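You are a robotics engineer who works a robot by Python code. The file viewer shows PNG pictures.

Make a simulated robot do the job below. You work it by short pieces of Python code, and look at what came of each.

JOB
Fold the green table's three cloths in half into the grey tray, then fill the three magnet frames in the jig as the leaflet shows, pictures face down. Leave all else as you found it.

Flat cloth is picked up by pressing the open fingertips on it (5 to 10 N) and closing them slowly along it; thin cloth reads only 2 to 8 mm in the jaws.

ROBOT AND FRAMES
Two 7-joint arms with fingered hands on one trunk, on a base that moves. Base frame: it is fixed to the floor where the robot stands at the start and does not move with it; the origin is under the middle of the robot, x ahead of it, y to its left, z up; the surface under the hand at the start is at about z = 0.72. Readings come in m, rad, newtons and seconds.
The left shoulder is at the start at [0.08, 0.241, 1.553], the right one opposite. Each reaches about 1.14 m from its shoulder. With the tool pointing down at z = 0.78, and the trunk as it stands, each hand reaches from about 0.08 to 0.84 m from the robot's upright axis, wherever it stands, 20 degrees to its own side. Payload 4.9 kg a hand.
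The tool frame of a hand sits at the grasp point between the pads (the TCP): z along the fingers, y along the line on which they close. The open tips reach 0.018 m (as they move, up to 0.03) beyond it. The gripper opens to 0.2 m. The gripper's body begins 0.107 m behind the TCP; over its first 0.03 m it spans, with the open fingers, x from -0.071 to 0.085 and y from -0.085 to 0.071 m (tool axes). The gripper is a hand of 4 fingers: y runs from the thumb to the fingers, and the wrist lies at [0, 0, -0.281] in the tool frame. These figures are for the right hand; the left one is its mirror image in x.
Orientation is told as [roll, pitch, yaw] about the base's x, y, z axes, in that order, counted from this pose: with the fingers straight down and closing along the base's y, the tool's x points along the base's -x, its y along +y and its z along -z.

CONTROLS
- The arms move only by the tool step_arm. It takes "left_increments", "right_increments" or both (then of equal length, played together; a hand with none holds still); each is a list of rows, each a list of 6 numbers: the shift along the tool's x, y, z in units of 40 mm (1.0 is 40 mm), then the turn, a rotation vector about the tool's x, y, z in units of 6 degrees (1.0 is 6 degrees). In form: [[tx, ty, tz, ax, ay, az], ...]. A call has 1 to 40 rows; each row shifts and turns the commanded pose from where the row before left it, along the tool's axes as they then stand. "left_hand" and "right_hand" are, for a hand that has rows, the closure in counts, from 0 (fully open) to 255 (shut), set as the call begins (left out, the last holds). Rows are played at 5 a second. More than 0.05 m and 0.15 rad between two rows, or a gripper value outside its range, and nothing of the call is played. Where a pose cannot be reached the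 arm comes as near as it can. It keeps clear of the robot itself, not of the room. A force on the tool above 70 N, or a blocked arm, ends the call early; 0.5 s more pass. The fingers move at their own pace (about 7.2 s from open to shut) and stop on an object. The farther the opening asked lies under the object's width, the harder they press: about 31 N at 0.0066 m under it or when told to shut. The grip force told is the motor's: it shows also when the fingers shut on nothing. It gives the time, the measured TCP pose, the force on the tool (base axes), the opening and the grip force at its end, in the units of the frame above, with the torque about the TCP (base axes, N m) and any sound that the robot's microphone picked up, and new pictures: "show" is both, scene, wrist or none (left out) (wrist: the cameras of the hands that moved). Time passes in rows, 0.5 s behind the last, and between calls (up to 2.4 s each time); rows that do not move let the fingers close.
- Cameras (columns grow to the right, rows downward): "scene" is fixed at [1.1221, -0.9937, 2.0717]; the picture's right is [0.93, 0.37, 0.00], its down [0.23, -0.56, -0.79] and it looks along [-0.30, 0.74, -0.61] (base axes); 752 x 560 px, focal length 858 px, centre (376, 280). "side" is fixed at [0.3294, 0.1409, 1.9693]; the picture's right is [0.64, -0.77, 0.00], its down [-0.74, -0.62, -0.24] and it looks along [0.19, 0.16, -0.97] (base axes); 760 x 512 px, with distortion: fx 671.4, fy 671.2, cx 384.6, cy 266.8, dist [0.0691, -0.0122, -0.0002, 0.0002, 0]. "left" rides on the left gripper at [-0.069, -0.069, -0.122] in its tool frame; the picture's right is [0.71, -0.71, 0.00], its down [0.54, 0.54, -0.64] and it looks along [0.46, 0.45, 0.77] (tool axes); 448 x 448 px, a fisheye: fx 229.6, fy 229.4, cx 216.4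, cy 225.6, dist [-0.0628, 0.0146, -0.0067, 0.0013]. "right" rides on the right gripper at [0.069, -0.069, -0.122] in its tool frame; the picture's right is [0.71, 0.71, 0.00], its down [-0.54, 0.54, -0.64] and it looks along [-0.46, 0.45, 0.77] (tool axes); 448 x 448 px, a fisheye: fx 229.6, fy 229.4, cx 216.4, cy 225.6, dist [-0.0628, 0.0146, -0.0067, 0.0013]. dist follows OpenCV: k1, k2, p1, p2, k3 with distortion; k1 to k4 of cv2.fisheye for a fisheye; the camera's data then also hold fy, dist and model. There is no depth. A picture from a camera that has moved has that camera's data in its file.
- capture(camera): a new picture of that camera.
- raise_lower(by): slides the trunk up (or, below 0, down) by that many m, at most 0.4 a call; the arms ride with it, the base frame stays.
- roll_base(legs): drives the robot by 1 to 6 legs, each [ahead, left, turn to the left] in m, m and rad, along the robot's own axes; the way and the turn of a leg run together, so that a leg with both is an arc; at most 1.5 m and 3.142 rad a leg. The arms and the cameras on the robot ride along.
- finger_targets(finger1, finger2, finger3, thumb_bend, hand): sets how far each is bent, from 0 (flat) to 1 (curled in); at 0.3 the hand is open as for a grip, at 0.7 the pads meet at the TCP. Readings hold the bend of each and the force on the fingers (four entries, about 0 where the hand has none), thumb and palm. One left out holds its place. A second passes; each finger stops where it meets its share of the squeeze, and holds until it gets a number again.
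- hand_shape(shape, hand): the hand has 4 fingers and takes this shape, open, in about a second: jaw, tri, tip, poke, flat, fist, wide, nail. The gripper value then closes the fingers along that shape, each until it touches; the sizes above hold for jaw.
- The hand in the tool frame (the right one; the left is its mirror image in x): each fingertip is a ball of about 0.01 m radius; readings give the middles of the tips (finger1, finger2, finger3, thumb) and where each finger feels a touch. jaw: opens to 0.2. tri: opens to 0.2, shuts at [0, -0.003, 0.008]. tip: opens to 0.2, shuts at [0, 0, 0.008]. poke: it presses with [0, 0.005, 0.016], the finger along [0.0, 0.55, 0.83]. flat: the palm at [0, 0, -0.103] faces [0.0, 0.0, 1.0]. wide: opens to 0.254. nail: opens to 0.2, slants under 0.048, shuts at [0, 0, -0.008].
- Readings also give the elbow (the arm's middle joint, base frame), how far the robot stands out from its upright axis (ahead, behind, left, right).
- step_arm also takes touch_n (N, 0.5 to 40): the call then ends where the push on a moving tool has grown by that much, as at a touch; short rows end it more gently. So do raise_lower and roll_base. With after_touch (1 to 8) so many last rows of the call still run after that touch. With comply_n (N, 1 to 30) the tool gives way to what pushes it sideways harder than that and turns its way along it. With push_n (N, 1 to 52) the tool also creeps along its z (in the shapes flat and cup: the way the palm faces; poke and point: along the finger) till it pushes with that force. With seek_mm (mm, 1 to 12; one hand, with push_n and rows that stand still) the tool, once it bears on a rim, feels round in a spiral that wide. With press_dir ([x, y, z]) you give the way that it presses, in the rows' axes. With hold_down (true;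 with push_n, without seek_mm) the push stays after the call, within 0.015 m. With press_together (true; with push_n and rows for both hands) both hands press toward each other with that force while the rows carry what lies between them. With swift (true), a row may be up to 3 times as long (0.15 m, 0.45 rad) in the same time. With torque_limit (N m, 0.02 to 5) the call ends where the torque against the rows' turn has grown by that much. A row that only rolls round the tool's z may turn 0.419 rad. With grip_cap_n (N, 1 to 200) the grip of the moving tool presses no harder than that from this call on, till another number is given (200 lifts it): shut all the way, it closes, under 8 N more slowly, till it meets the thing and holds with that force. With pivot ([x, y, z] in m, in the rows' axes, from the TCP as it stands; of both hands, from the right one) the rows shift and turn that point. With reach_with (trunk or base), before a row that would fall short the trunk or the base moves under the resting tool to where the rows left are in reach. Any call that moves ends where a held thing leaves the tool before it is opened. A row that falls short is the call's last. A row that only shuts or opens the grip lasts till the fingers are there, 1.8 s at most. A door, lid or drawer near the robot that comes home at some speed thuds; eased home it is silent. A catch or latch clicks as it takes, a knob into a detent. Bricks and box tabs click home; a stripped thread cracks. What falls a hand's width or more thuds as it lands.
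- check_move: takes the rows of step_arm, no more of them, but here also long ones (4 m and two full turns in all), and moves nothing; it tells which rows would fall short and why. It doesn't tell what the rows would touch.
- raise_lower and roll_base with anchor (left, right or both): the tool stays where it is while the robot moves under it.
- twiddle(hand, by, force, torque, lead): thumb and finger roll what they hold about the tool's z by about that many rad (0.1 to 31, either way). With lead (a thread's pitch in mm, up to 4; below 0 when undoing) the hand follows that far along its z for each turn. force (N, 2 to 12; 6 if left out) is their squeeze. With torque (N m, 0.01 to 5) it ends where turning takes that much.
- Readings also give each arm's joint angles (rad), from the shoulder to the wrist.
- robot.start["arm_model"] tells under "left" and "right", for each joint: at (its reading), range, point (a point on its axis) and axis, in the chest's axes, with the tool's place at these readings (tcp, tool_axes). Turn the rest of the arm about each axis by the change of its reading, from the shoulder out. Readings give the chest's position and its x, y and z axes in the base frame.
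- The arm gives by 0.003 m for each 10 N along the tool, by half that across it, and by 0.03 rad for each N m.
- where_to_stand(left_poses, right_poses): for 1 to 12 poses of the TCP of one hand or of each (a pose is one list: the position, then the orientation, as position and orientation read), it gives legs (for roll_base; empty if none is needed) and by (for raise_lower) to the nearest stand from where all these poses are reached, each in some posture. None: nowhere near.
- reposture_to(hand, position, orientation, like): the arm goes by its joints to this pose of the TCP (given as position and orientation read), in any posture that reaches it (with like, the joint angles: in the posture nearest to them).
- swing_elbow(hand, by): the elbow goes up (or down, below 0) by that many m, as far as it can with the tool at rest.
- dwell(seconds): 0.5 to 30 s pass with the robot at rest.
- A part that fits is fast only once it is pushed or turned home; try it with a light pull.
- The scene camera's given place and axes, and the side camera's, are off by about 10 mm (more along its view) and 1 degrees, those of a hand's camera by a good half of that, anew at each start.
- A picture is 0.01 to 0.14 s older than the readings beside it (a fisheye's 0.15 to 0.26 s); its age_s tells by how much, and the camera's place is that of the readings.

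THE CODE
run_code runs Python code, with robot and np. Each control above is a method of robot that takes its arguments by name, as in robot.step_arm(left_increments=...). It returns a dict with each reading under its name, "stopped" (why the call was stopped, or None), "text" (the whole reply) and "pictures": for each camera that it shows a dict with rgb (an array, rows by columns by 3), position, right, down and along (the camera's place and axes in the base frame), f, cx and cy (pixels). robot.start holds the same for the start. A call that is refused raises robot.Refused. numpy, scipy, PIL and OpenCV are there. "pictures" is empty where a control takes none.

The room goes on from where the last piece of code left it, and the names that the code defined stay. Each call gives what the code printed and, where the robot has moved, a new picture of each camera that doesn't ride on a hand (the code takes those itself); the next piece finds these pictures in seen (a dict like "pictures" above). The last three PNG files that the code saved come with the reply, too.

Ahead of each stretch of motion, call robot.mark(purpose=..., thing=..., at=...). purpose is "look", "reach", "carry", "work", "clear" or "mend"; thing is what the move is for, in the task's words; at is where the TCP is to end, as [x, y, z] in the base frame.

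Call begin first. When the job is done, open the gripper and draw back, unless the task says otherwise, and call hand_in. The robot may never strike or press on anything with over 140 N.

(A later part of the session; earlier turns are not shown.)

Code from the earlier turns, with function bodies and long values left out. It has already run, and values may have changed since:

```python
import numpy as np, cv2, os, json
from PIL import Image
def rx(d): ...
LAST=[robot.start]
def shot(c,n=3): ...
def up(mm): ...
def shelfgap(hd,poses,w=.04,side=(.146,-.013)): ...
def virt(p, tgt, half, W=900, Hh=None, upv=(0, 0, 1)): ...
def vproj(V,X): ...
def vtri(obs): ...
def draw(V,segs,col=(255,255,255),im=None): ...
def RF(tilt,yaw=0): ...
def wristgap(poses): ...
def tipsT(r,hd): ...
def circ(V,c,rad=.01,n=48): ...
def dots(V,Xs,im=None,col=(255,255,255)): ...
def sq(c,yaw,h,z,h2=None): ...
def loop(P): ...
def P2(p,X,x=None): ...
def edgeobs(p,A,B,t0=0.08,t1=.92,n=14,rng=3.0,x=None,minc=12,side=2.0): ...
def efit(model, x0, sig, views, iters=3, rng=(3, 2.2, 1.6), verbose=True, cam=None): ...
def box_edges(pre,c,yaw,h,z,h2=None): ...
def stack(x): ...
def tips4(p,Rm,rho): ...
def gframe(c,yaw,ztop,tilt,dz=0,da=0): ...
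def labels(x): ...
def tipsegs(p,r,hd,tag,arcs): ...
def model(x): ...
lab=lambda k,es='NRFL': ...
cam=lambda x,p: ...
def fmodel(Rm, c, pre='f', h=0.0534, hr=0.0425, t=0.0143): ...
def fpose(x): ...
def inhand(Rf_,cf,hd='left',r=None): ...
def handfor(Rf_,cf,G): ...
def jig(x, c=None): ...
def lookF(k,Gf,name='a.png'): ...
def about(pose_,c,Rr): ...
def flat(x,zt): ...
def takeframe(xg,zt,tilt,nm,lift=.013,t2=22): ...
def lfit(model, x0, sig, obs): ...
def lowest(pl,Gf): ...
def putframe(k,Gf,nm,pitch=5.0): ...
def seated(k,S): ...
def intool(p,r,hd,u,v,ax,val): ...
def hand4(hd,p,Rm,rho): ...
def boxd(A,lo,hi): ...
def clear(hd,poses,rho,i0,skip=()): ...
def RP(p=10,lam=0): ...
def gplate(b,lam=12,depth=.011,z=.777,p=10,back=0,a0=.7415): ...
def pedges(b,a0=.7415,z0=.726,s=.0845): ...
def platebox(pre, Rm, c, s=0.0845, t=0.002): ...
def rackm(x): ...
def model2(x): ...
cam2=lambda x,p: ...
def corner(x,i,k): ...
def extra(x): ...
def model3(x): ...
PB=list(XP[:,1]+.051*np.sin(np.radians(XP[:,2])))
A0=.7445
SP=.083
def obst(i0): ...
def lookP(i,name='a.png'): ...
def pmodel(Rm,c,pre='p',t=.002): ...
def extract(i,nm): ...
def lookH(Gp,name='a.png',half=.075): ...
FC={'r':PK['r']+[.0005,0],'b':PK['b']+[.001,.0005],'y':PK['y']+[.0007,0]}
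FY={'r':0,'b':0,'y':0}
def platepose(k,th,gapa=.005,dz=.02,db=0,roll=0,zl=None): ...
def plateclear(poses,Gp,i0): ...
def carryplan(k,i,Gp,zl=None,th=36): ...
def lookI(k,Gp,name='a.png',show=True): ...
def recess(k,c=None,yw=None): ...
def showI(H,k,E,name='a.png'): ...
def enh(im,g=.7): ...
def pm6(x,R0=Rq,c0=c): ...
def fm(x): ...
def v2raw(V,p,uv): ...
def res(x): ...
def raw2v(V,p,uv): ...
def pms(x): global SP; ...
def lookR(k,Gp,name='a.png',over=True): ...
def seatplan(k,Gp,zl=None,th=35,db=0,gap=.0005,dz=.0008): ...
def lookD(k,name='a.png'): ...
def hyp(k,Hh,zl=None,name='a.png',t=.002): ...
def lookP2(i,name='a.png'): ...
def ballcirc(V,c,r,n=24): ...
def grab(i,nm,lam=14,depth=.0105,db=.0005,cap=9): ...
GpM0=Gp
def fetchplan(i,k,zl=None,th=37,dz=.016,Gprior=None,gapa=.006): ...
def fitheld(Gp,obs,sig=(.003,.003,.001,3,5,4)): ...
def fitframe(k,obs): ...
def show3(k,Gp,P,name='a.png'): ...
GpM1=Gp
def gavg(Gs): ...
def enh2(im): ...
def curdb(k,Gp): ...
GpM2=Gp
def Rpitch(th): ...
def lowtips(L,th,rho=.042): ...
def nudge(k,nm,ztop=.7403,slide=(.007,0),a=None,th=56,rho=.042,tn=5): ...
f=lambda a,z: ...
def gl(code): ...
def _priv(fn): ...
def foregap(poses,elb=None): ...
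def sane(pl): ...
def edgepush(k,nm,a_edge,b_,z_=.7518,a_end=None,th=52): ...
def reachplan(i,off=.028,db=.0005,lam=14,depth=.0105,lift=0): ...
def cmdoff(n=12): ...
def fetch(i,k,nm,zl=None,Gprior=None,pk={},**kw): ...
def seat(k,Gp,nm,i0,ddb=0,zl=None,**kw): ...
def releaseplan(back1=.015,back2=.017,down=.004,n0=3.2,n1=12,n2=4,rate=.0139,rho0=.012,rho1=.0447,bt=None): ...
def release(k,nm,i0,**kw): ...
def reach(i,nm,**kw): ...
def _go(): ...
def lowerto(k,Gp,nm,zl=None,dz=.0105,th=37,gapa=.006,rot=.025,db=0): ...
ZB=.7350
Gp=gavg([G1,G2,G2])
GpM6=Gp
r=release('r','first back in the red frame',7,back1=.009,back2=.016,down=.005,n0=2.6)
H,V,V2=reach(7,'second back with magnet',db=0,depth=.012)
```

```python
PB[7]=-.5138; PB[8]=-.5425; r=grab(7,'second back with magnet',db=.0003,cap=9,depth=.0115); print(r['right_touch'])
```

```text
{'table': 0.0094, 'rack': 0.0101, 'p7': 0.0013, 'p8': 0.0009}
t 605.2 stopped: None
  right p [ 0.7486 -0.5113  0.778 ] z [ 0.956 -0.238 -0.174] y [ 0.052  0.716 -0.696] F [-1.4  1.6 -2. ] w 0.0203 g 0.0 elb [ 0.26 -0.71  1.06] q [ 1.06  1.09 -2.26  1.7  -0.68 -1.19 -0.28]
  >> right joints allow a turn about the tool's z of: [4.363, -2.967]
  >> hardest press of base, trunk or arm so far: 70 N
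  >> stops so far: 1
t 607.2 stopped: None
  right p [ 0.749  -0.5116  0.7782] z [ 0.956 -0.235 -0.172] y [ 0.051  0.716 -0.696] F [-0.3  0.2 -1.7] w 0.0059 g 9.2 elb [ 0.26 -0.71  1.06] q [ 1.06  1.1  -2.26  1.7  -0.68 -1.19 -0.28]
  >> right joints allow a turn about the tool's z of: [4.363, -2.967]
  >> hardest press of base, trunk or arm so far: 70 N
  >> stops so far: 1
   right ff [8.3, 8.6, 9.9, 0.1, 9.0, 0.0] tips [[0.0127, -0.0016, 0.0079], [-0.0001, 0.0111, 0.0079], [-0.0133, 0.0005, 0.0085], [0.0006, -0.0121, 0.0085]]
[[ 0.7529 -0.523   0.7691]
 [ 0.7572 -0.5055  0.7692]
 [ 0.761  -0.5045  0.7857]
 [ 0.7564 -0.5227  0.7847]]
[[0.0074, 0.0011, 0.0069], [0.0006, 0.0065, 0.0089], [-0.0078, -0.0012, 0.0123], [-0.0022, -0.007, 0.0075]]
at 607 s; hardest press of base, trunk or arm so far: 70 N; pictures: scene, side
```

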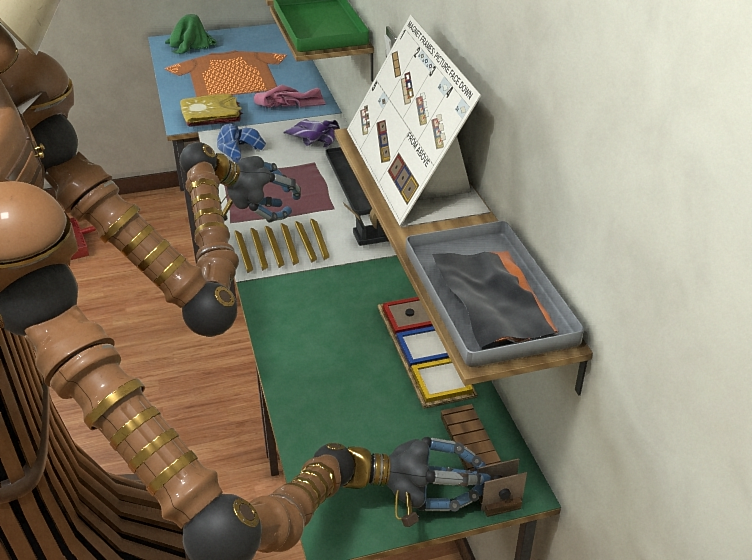

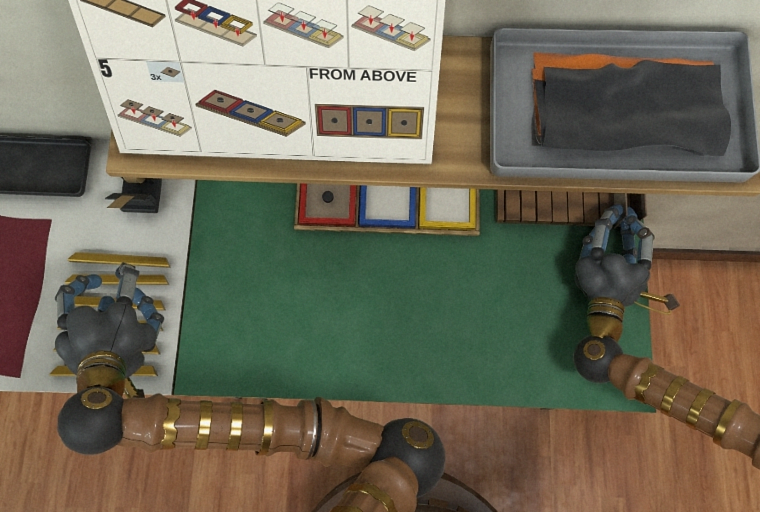

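```python
EXB=[.002,.007,.011]
def extract(i,nm):
    T_=tipsT(LAST[0],'right'); m=T_.mean(0); m[1]=.5*(m[1]+PB[i])
    def hp(dm,lam): Rm=RP(10,lam); return m+dm-Rm[:,2]*.008,Rm
    way=[hp([-EXB[0],0,.002],10),hp([-EXB[1],0,.006],1),hp([-EXB[2],.002,.028],0)]
    Gp=(RP(10,0).T@rx(90),RP(10,0).T@(np.array([A0+SP/2,m[1],.7257+SP/2])-hp([0,0,0],0)[0]))
    return way,Gp
def _go():
    pl,Gn,G=fetchplan(7,'b',Gprior=gavg([GpM0,GpM1,GpM2,GpM6]),dz=.019); P_=pl['right'][1]
    print(len(P_),clear('right',P_,.0125,8),plateclear(P_[10:-6],Gn,8))
_go()
```

```text
32 {'table': 0.0121, 'rack': 0.0139, 'p8': 0.0026} {'frames': 0.0278, 'rack': 0.0269}
at 607 s; hardest press of base, trunk or arm so far: 70 N; pictures: none, as the robot has not moved
```

```python
EXB=[.003,.009,.013]
FC['b']=np.array([.7852,-.0783])
Gp=fetch(7,'b','second back to the blue frame, magnet up',Gprior=gavg([GpM0,GpM1,GpM2,GpM6]),dz=.0185)
P=shot('right',12); vs=show3('b',Gp,P)
V=virt(P,np.r_[FC['b']+[.022,0],.742],.062,1800,900,upv=(1,0,0)); Image.fromarray(enh(V['rgb'])).save('b.png')
```

```text
32 {'table': 0.012, 'frames': 0.03, 'rack': 0.0141, 'p8': 0.0037} {'frames': 0.0278, 'rack': 0.0253} {'table': 0.0271, 'jig': 0.0171, 'frames': 0.0069} 0.155 0.0004
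t 614.6 stopped: None
  right p [ 0.7552 -0.0697  0.7995] z [ 0.807 -0.18  -0.562] y [-0.525 -0.656 -0.543] F [-0.1  2.3 -0.4] w 0.0056 g 9.2 elb [ 0.49 -0.37  1.19] q [ 0.02  1.39 -2.13  1.5   0.45 -1.43 -1.84]
  >> right joints allow a turn about the tool's z of: [5.934, -1.396]
  >> hardest press of base, trunk or arm so far: 70 N
  >> stops so far: 1
   right ff [8.6, 10.6, 10.7, 0.0, 11.3, 0.0] tips [[0.012, -0.0016, 0.0087], [-0.0001, 0.0111, 0.0079], [-0.0122, 0.0004, 0.0082], [0.0006, -0.0121, 0.0085]]
at 615 s; hardest press of base, trunk or arm so far: 70 N; pictures: scene, side, a.png, b.png
```

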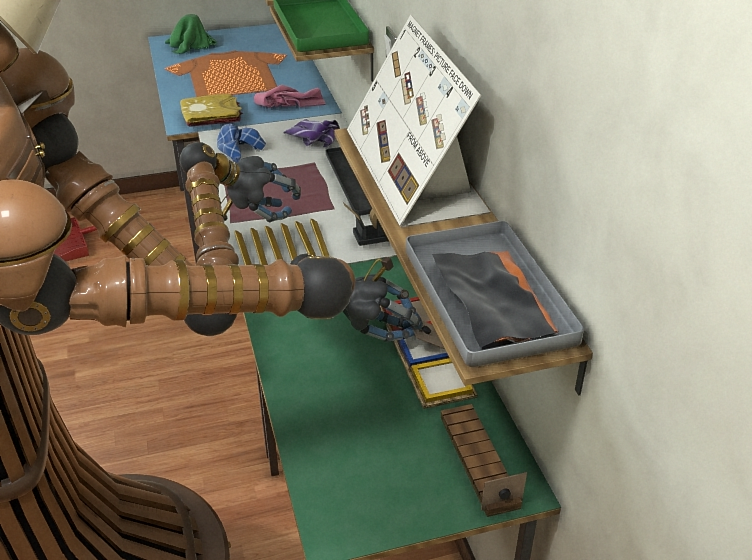

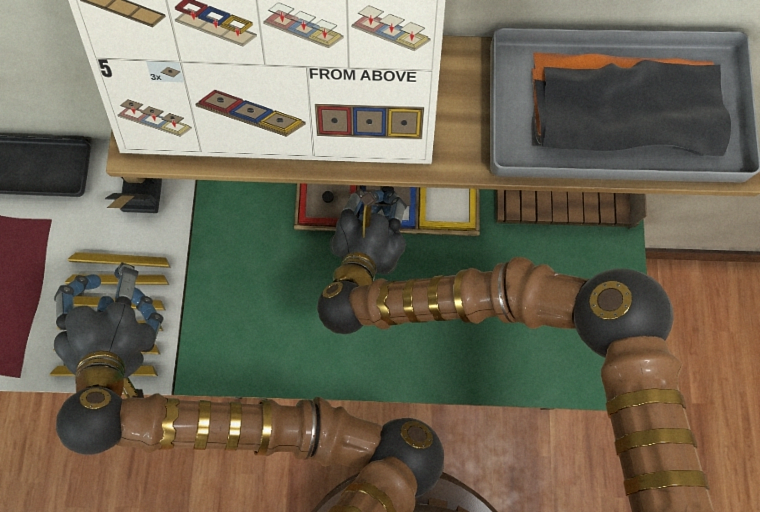

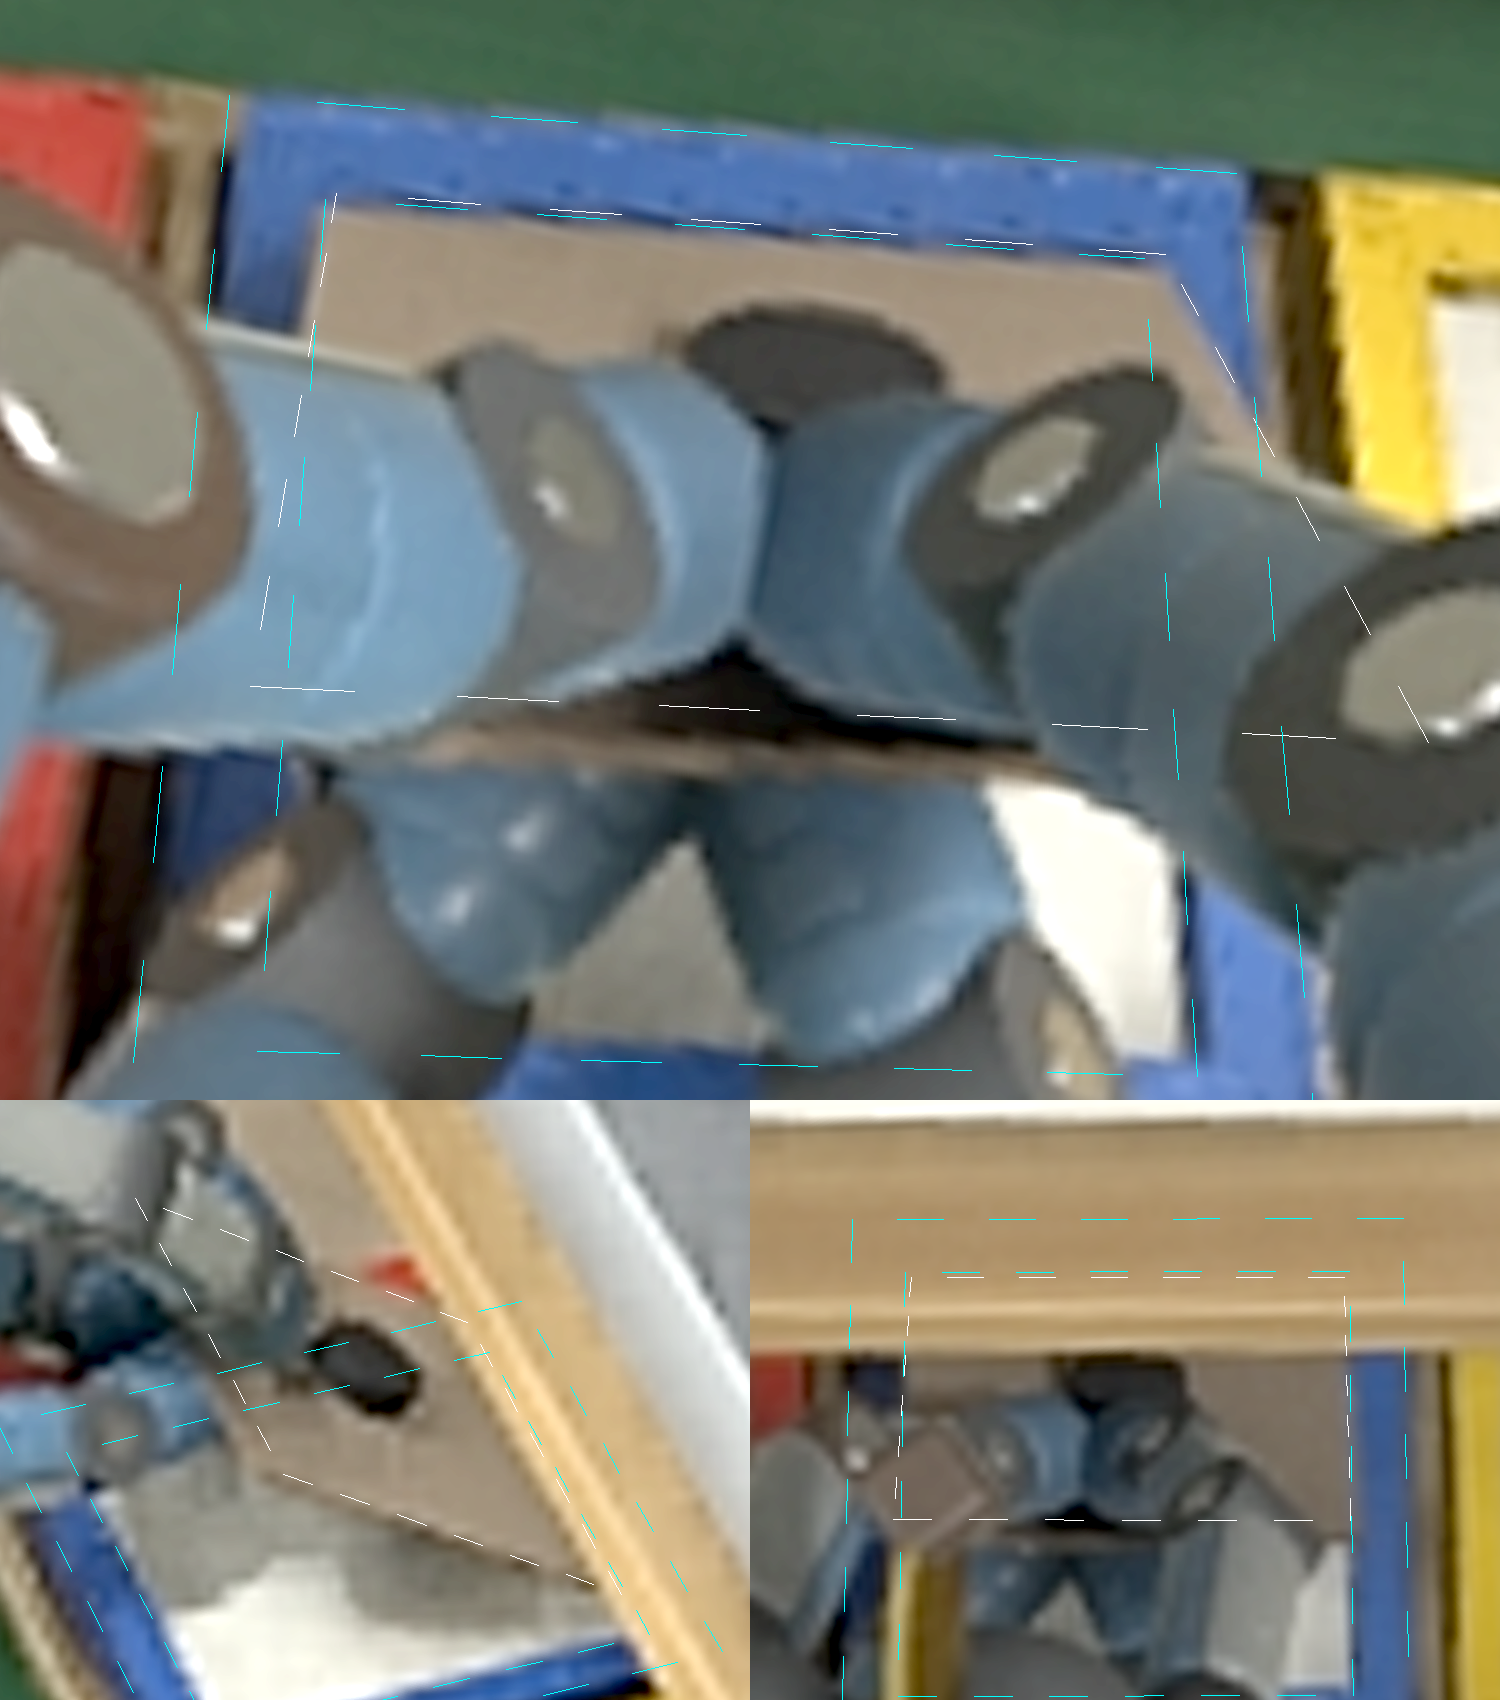

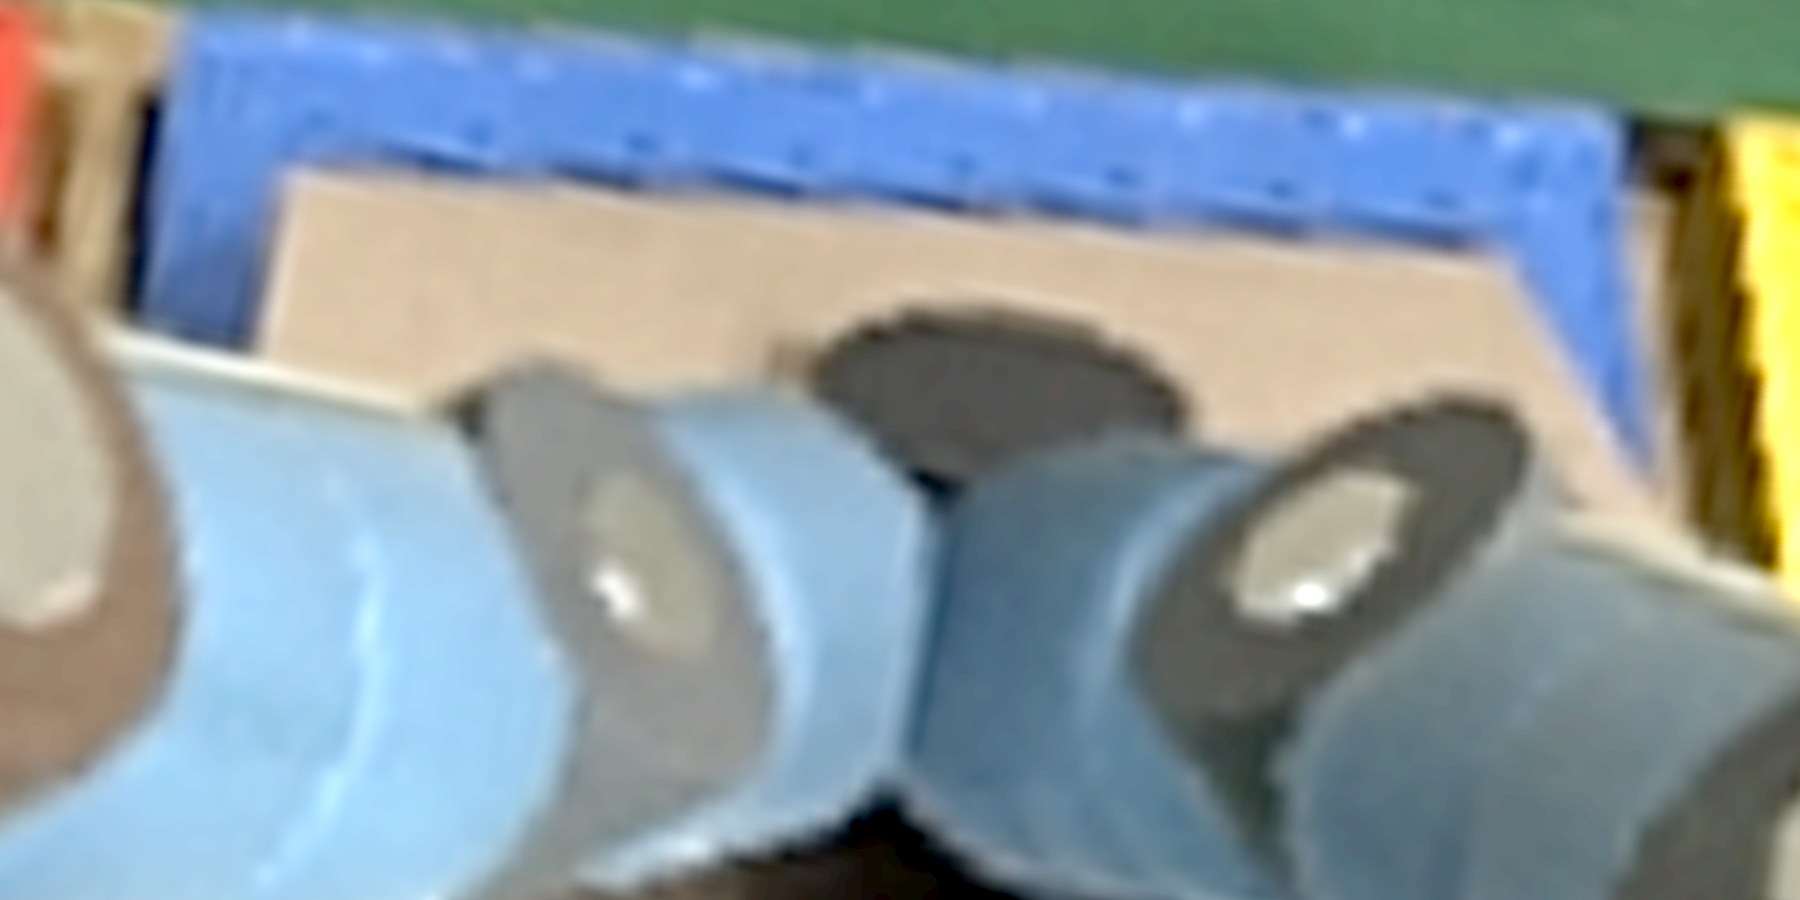

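```python
nm='third... '  # placeholder replaced below
nm='magnet back for the blue frame'
def mk(v,**d): return [(v,e,u,w) for e,pts in d.items() for u,w in pts]
oP=mk(V,ptF=[(300,170),(900,212),(1490,255)],ptL=[(280,195),(255,340)],ptR=[(1512,272),(1640,470)])+mk(vs[0],pmN=[(470,745),(1020,767)])+mk(vs[1],pbR=[(270,390),(570,492)],pmN=[(215,300),(250,370)])+mk(vs[2],ptR=[(602,262),(600,430)],pmN=[(580,440),(300,440)])
oF=mk(V,ftF=[(200,10),(1500,105)],ftL=[(178,40),(143,290)],ftR=[(1620,140),(1650,420)],fsF=[(450,150),(1400,222)])+mk(vs[0],fsR=[(1205,1040)],fsN=[(600,1040),(1160,1060)])
G1=fitheld(Gp,oP,sig=(.005,.003,.003,3,5,4))
fc_,fy_=fitframe('b',oF)
print(V['rgb'].shape, [v['rgb'].shape for v in vs])
```

```text
res [-4. -0.  2.  3.  7. -1.  9. -3. -5.  8.  9.  8. 10.  8. -5.  2.  2.]
dx [-0.0051 -0.0005  0.0006  0.8749 -0.2034  1.3319] far [[0.8183, -0.1189, 0.7511], [0.818, -0.036, 0.7532]] rpy [ 1.8 36.6  1.3]
res [-11.  -6.  -7.   1.  -4.  -1.   5.   1.  -2.  -7.  -3.]
frame b [ 0.7864 -0.0795] -0.26
(900, 1800, 3) [(1100, 1500, 3), (600, 750, 3), (600, 750, 3)]
at 615 s; hardest press of base, trunk or arm so far: 70 N; pictures: none, as the robot has not moved
```

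```python
FC['b']=np.array(fc_); FY['b']=fy_; Gp=G1
vs=show3('b',Gp,P)
```

```text
at 615 s; hardest press of base, trunk or arm so far: 70 N; pictures: a.png
```

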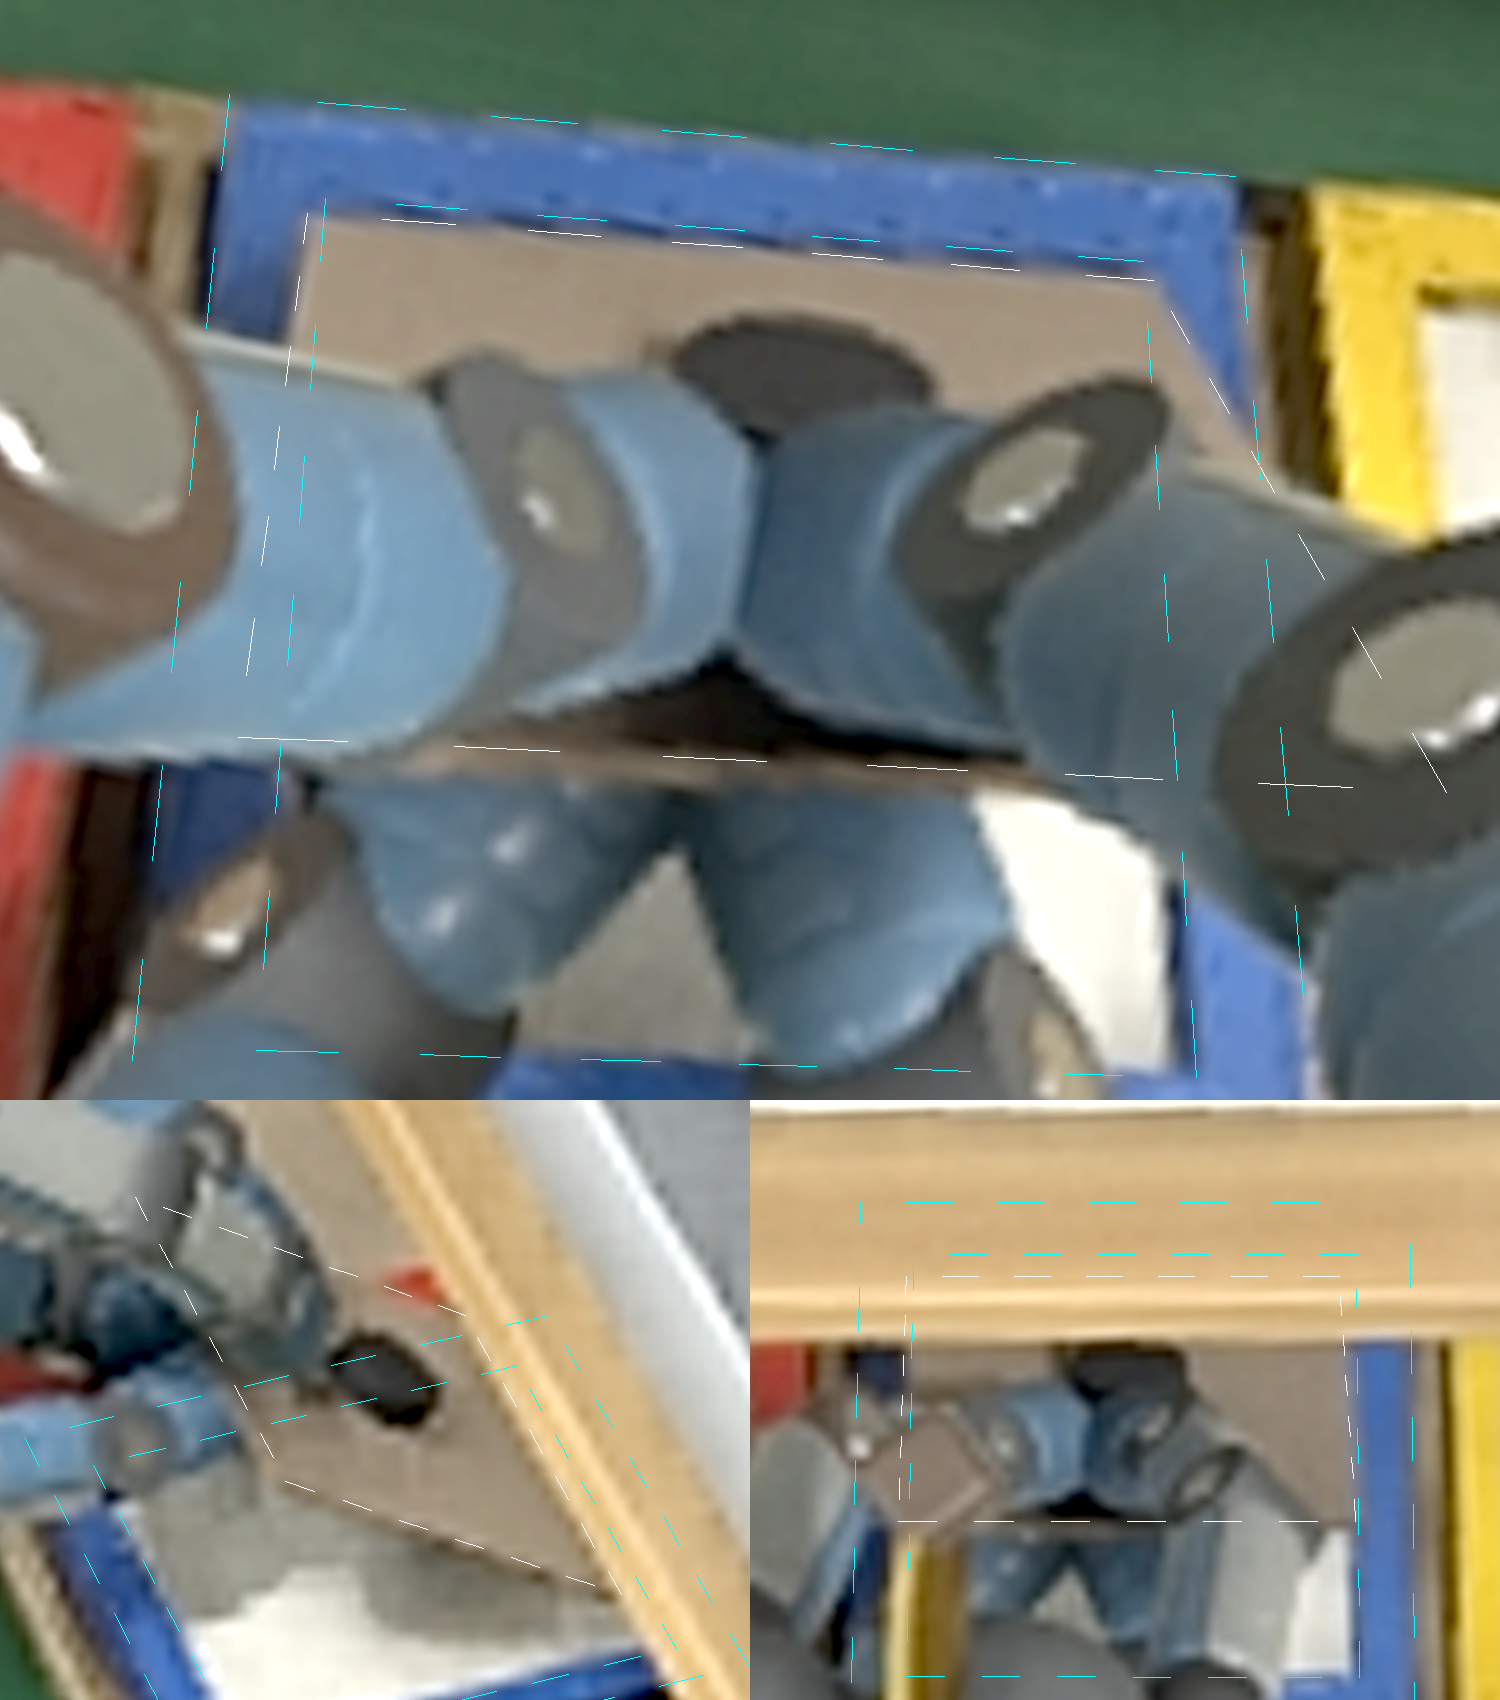

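```python
r=lowerto('b',Gp,nm,dz=.012,th=35,zl=ZB,db=.0004); P,V=lookR('b',Gp)
```

```text
[ 0.0041 -0.0001 -0.0071] [-1.4309 -1.5856 -0.5051]
5 0.0009 {'frames': 0.0213} 0.124
t 615.9 stopped: None
  right p [ 0.7597 -0.0691  0.7925] z [ 0.818 -0.201 -0.538] y [-0.517 -0.667 -0.537] F [-1.9  3.  -0.5] w 0.0047 g 8.9 elb [ 0.48 -0.35  1.18] q [-0.01  1.38 -2.14  1.46  0.44 -1.44 -1.84]
  >> right joints allow a turn about the tool's z of: [5.934, -1.396]
  >> hardest press of base, trunk or arm so far: 70 N
  >> stops so far: 1
at 616 s; hardest press of base, trunk or arm so far: 70 N; pictures: scene, side, a.png
```

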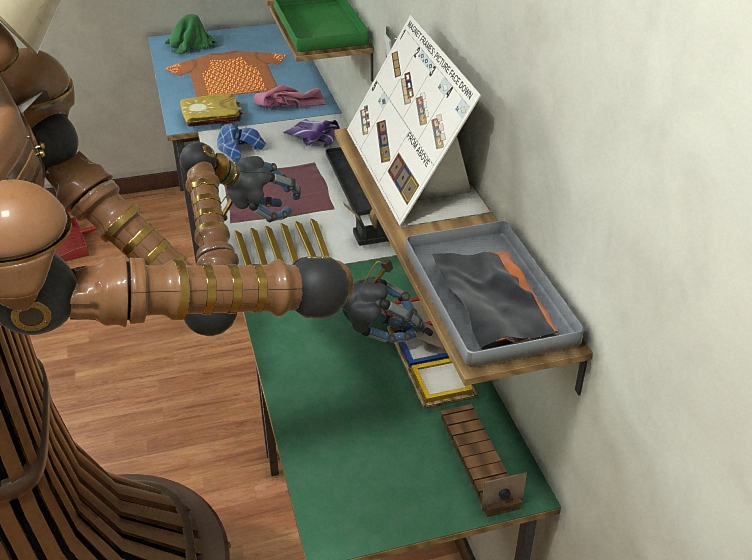

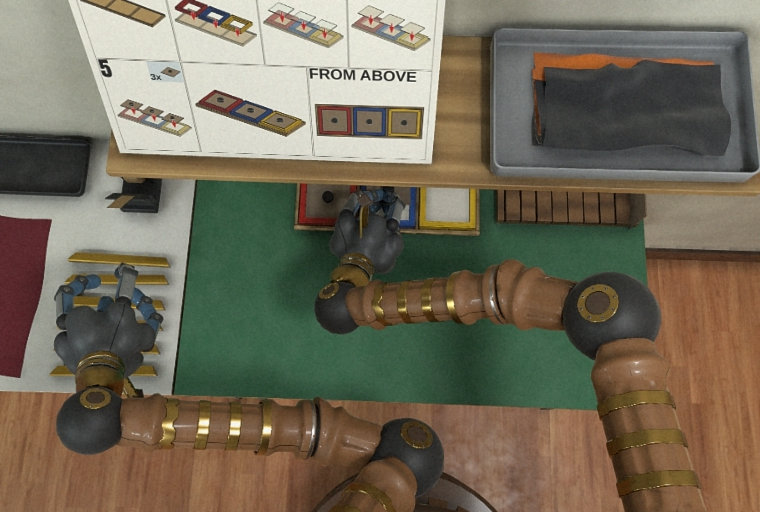

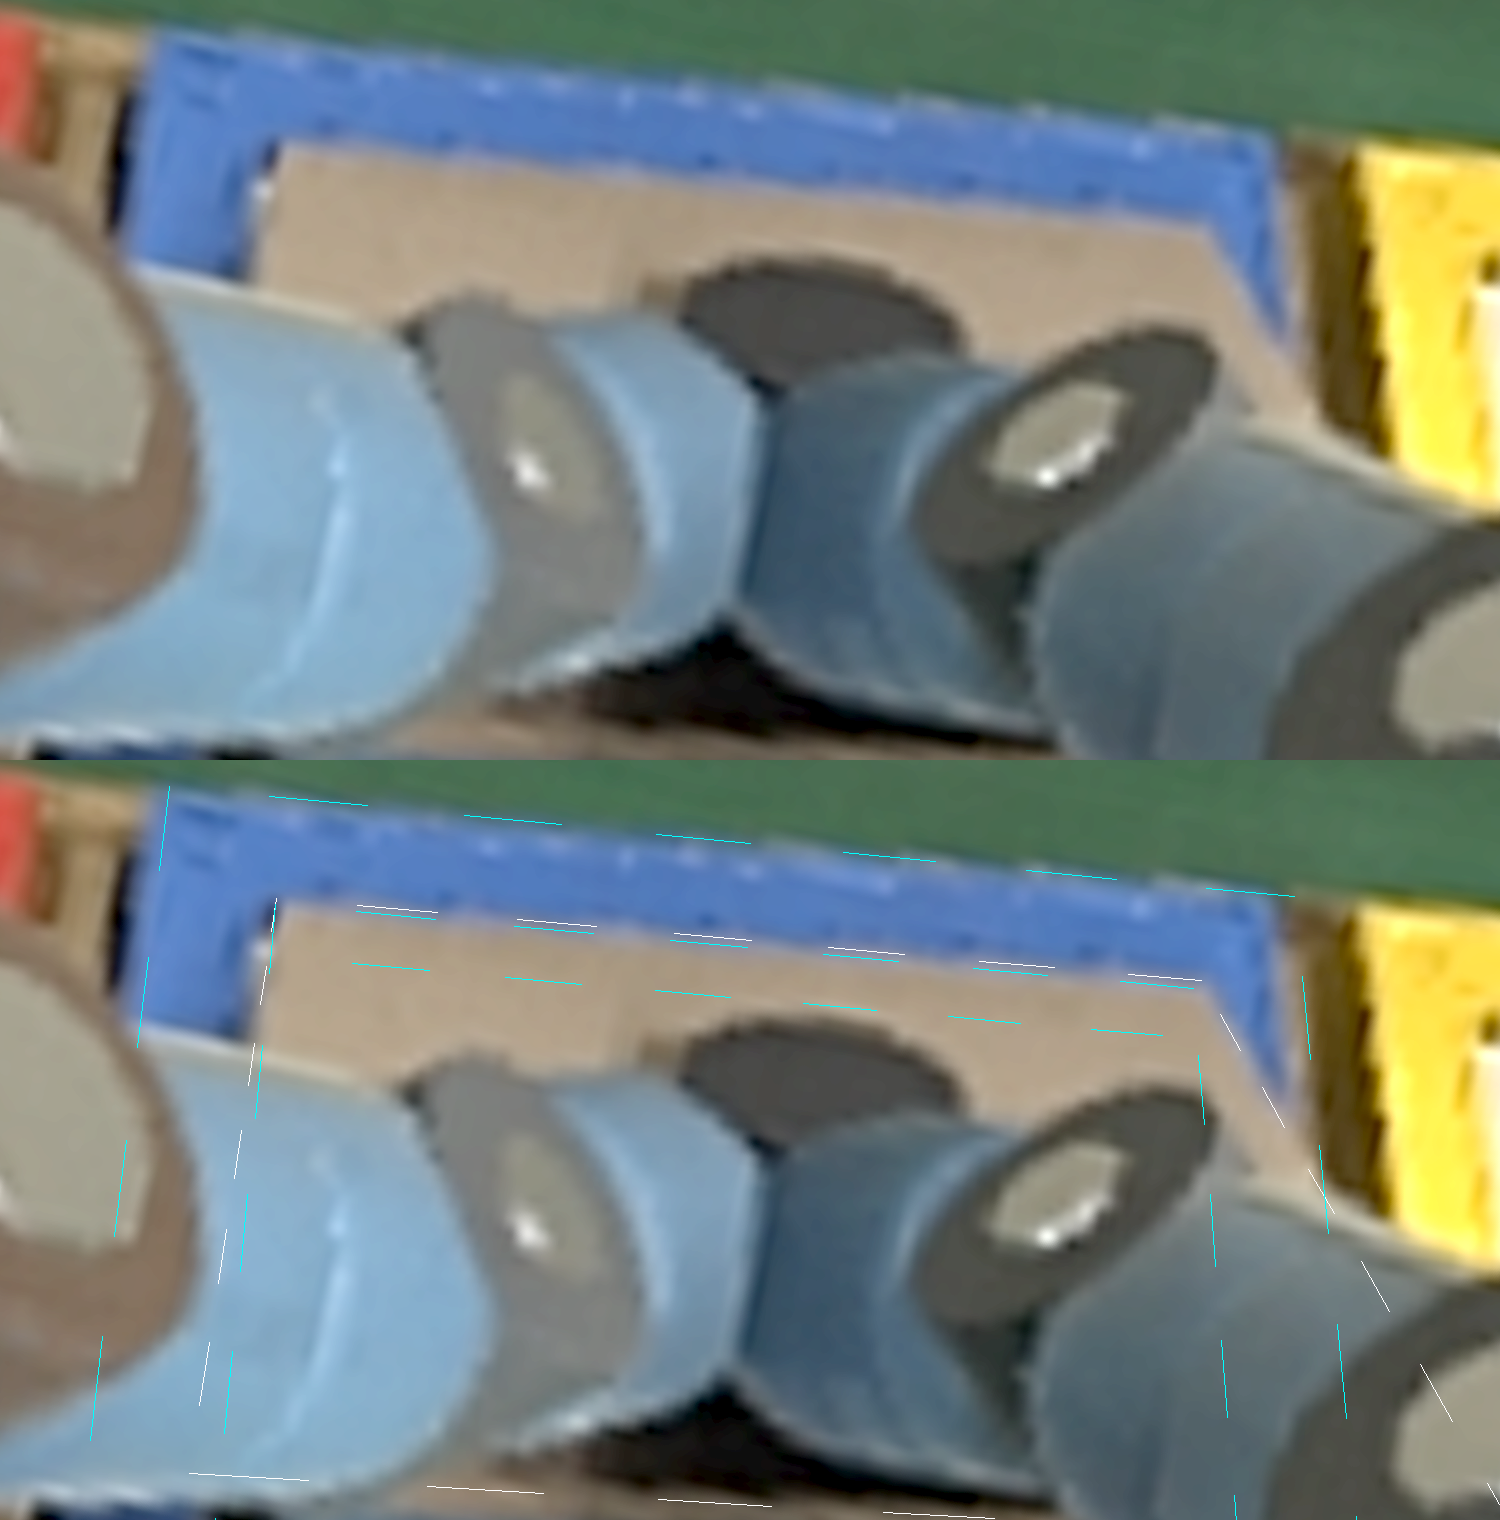

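```python
def _v():
    V2=virt(P,np.r_[FC['b']+[.03,0],.742],.066,1800,700,upv=(1,0,0)); im=enh(V2['rgb']); Image.fromarray(im).save('a.png'); return V2
V2=_v()
```

```text
at 616 s; hardest press of base, trunk or arm so far: 70 N; pictures: a.png
```

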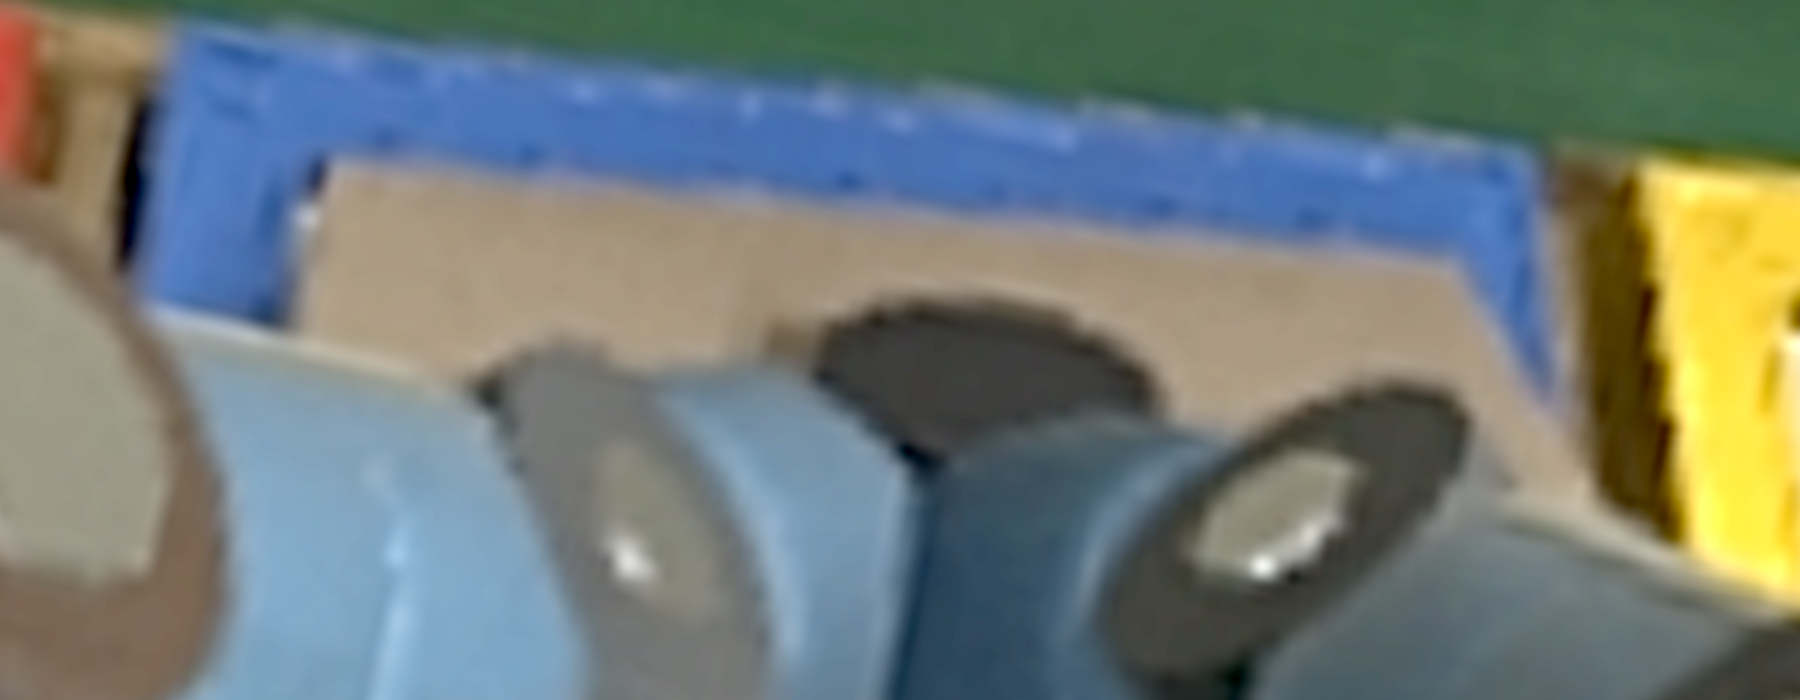

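```python
oF=mk(V2,ftL=[(178,30),(140,280)],ftF=[(200,18),(1500,143)],ftR=[(1535,160),(1560,360)],fsL=[(305,165),(278,300)])
fc_,fy_=fitframe('b',oF)
oP2=mk(V2,ptF=[(340,157),(900,205),(1440,257)],ptL=[(330,170),(298,320)],ptR=[(1460,268),(1590,480)])
G2=fitheld(Gp,oP2,sig=(.001,.001,.001,1,1.5,1))
print(curdb('b',Gp),curdb('b',G2))
```

```text
res [-8. -3. -1.  1. -7. -3. -5.  7.]
frame b [ 0.7866 -0.0778] -0.24
res [-1.  2. -1. -2.  3. -2.  2.]
dx [-0.      0.0002  0.0011 -0.1321  0.9344 -0.4394] far [[0.8232, -0.1204, 0.7471], [0.8239, -0.0374, 0.7464]] rpy [-0.6 36.2 -0.8]
0.0011536979656916867 0.0007506081282709733
at 616 s; hardest press of base, trunk or arm so far: 70 N; pictures: none, as the robot has not moved
```

```python
FC['b']=np.array(fc_); FY['b']=fy_; Gp=G2
print(curdb('b',Gp))
r=seat('b',Gp,nm,8,zl=ZB,th=33,gap=.0016,ddb=.0011); P,V=lookR('b',Gp)
```

```text
-0.000936966656754783
db 0.0002 9 {'table': 0.0264, 'jig': 0.0164, 'frames': 0.0062} 0.0011
t 618.2 stopped: None
  right p [ 0.7618 -0.0692  0.7782] z [ 0.845 -0.197 -0.497] y [-0.489 -0.661 -0.569] F [-2.   0.3  0. ] w 0.005 g 8.5 elb [ 0.48 -0.35  1.16] q [-0.02  1.34 -2.17  1.42  0.37 -1.44 -1.79]
  >> right joints allow a turn about the tool's z of: [5.76, -1.396]
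  >> hardest press of base, trunk or arm so far: 70 N
  >> stops so far: 1
   right ff [8.7, 10.8, 11.1, 0.0, 12.6, 0.0] tips [[0.012, -0.0016, 0.0087], [-0.0001, 0.0111, 0.0079], [-0.0122, 0.0004, 0.0082], [0.0006, -0.0121, 0.0085]]
at 618 s; hardest press of base, trunk or arm so far: 70 N; pictures: scene, side, a.png
```

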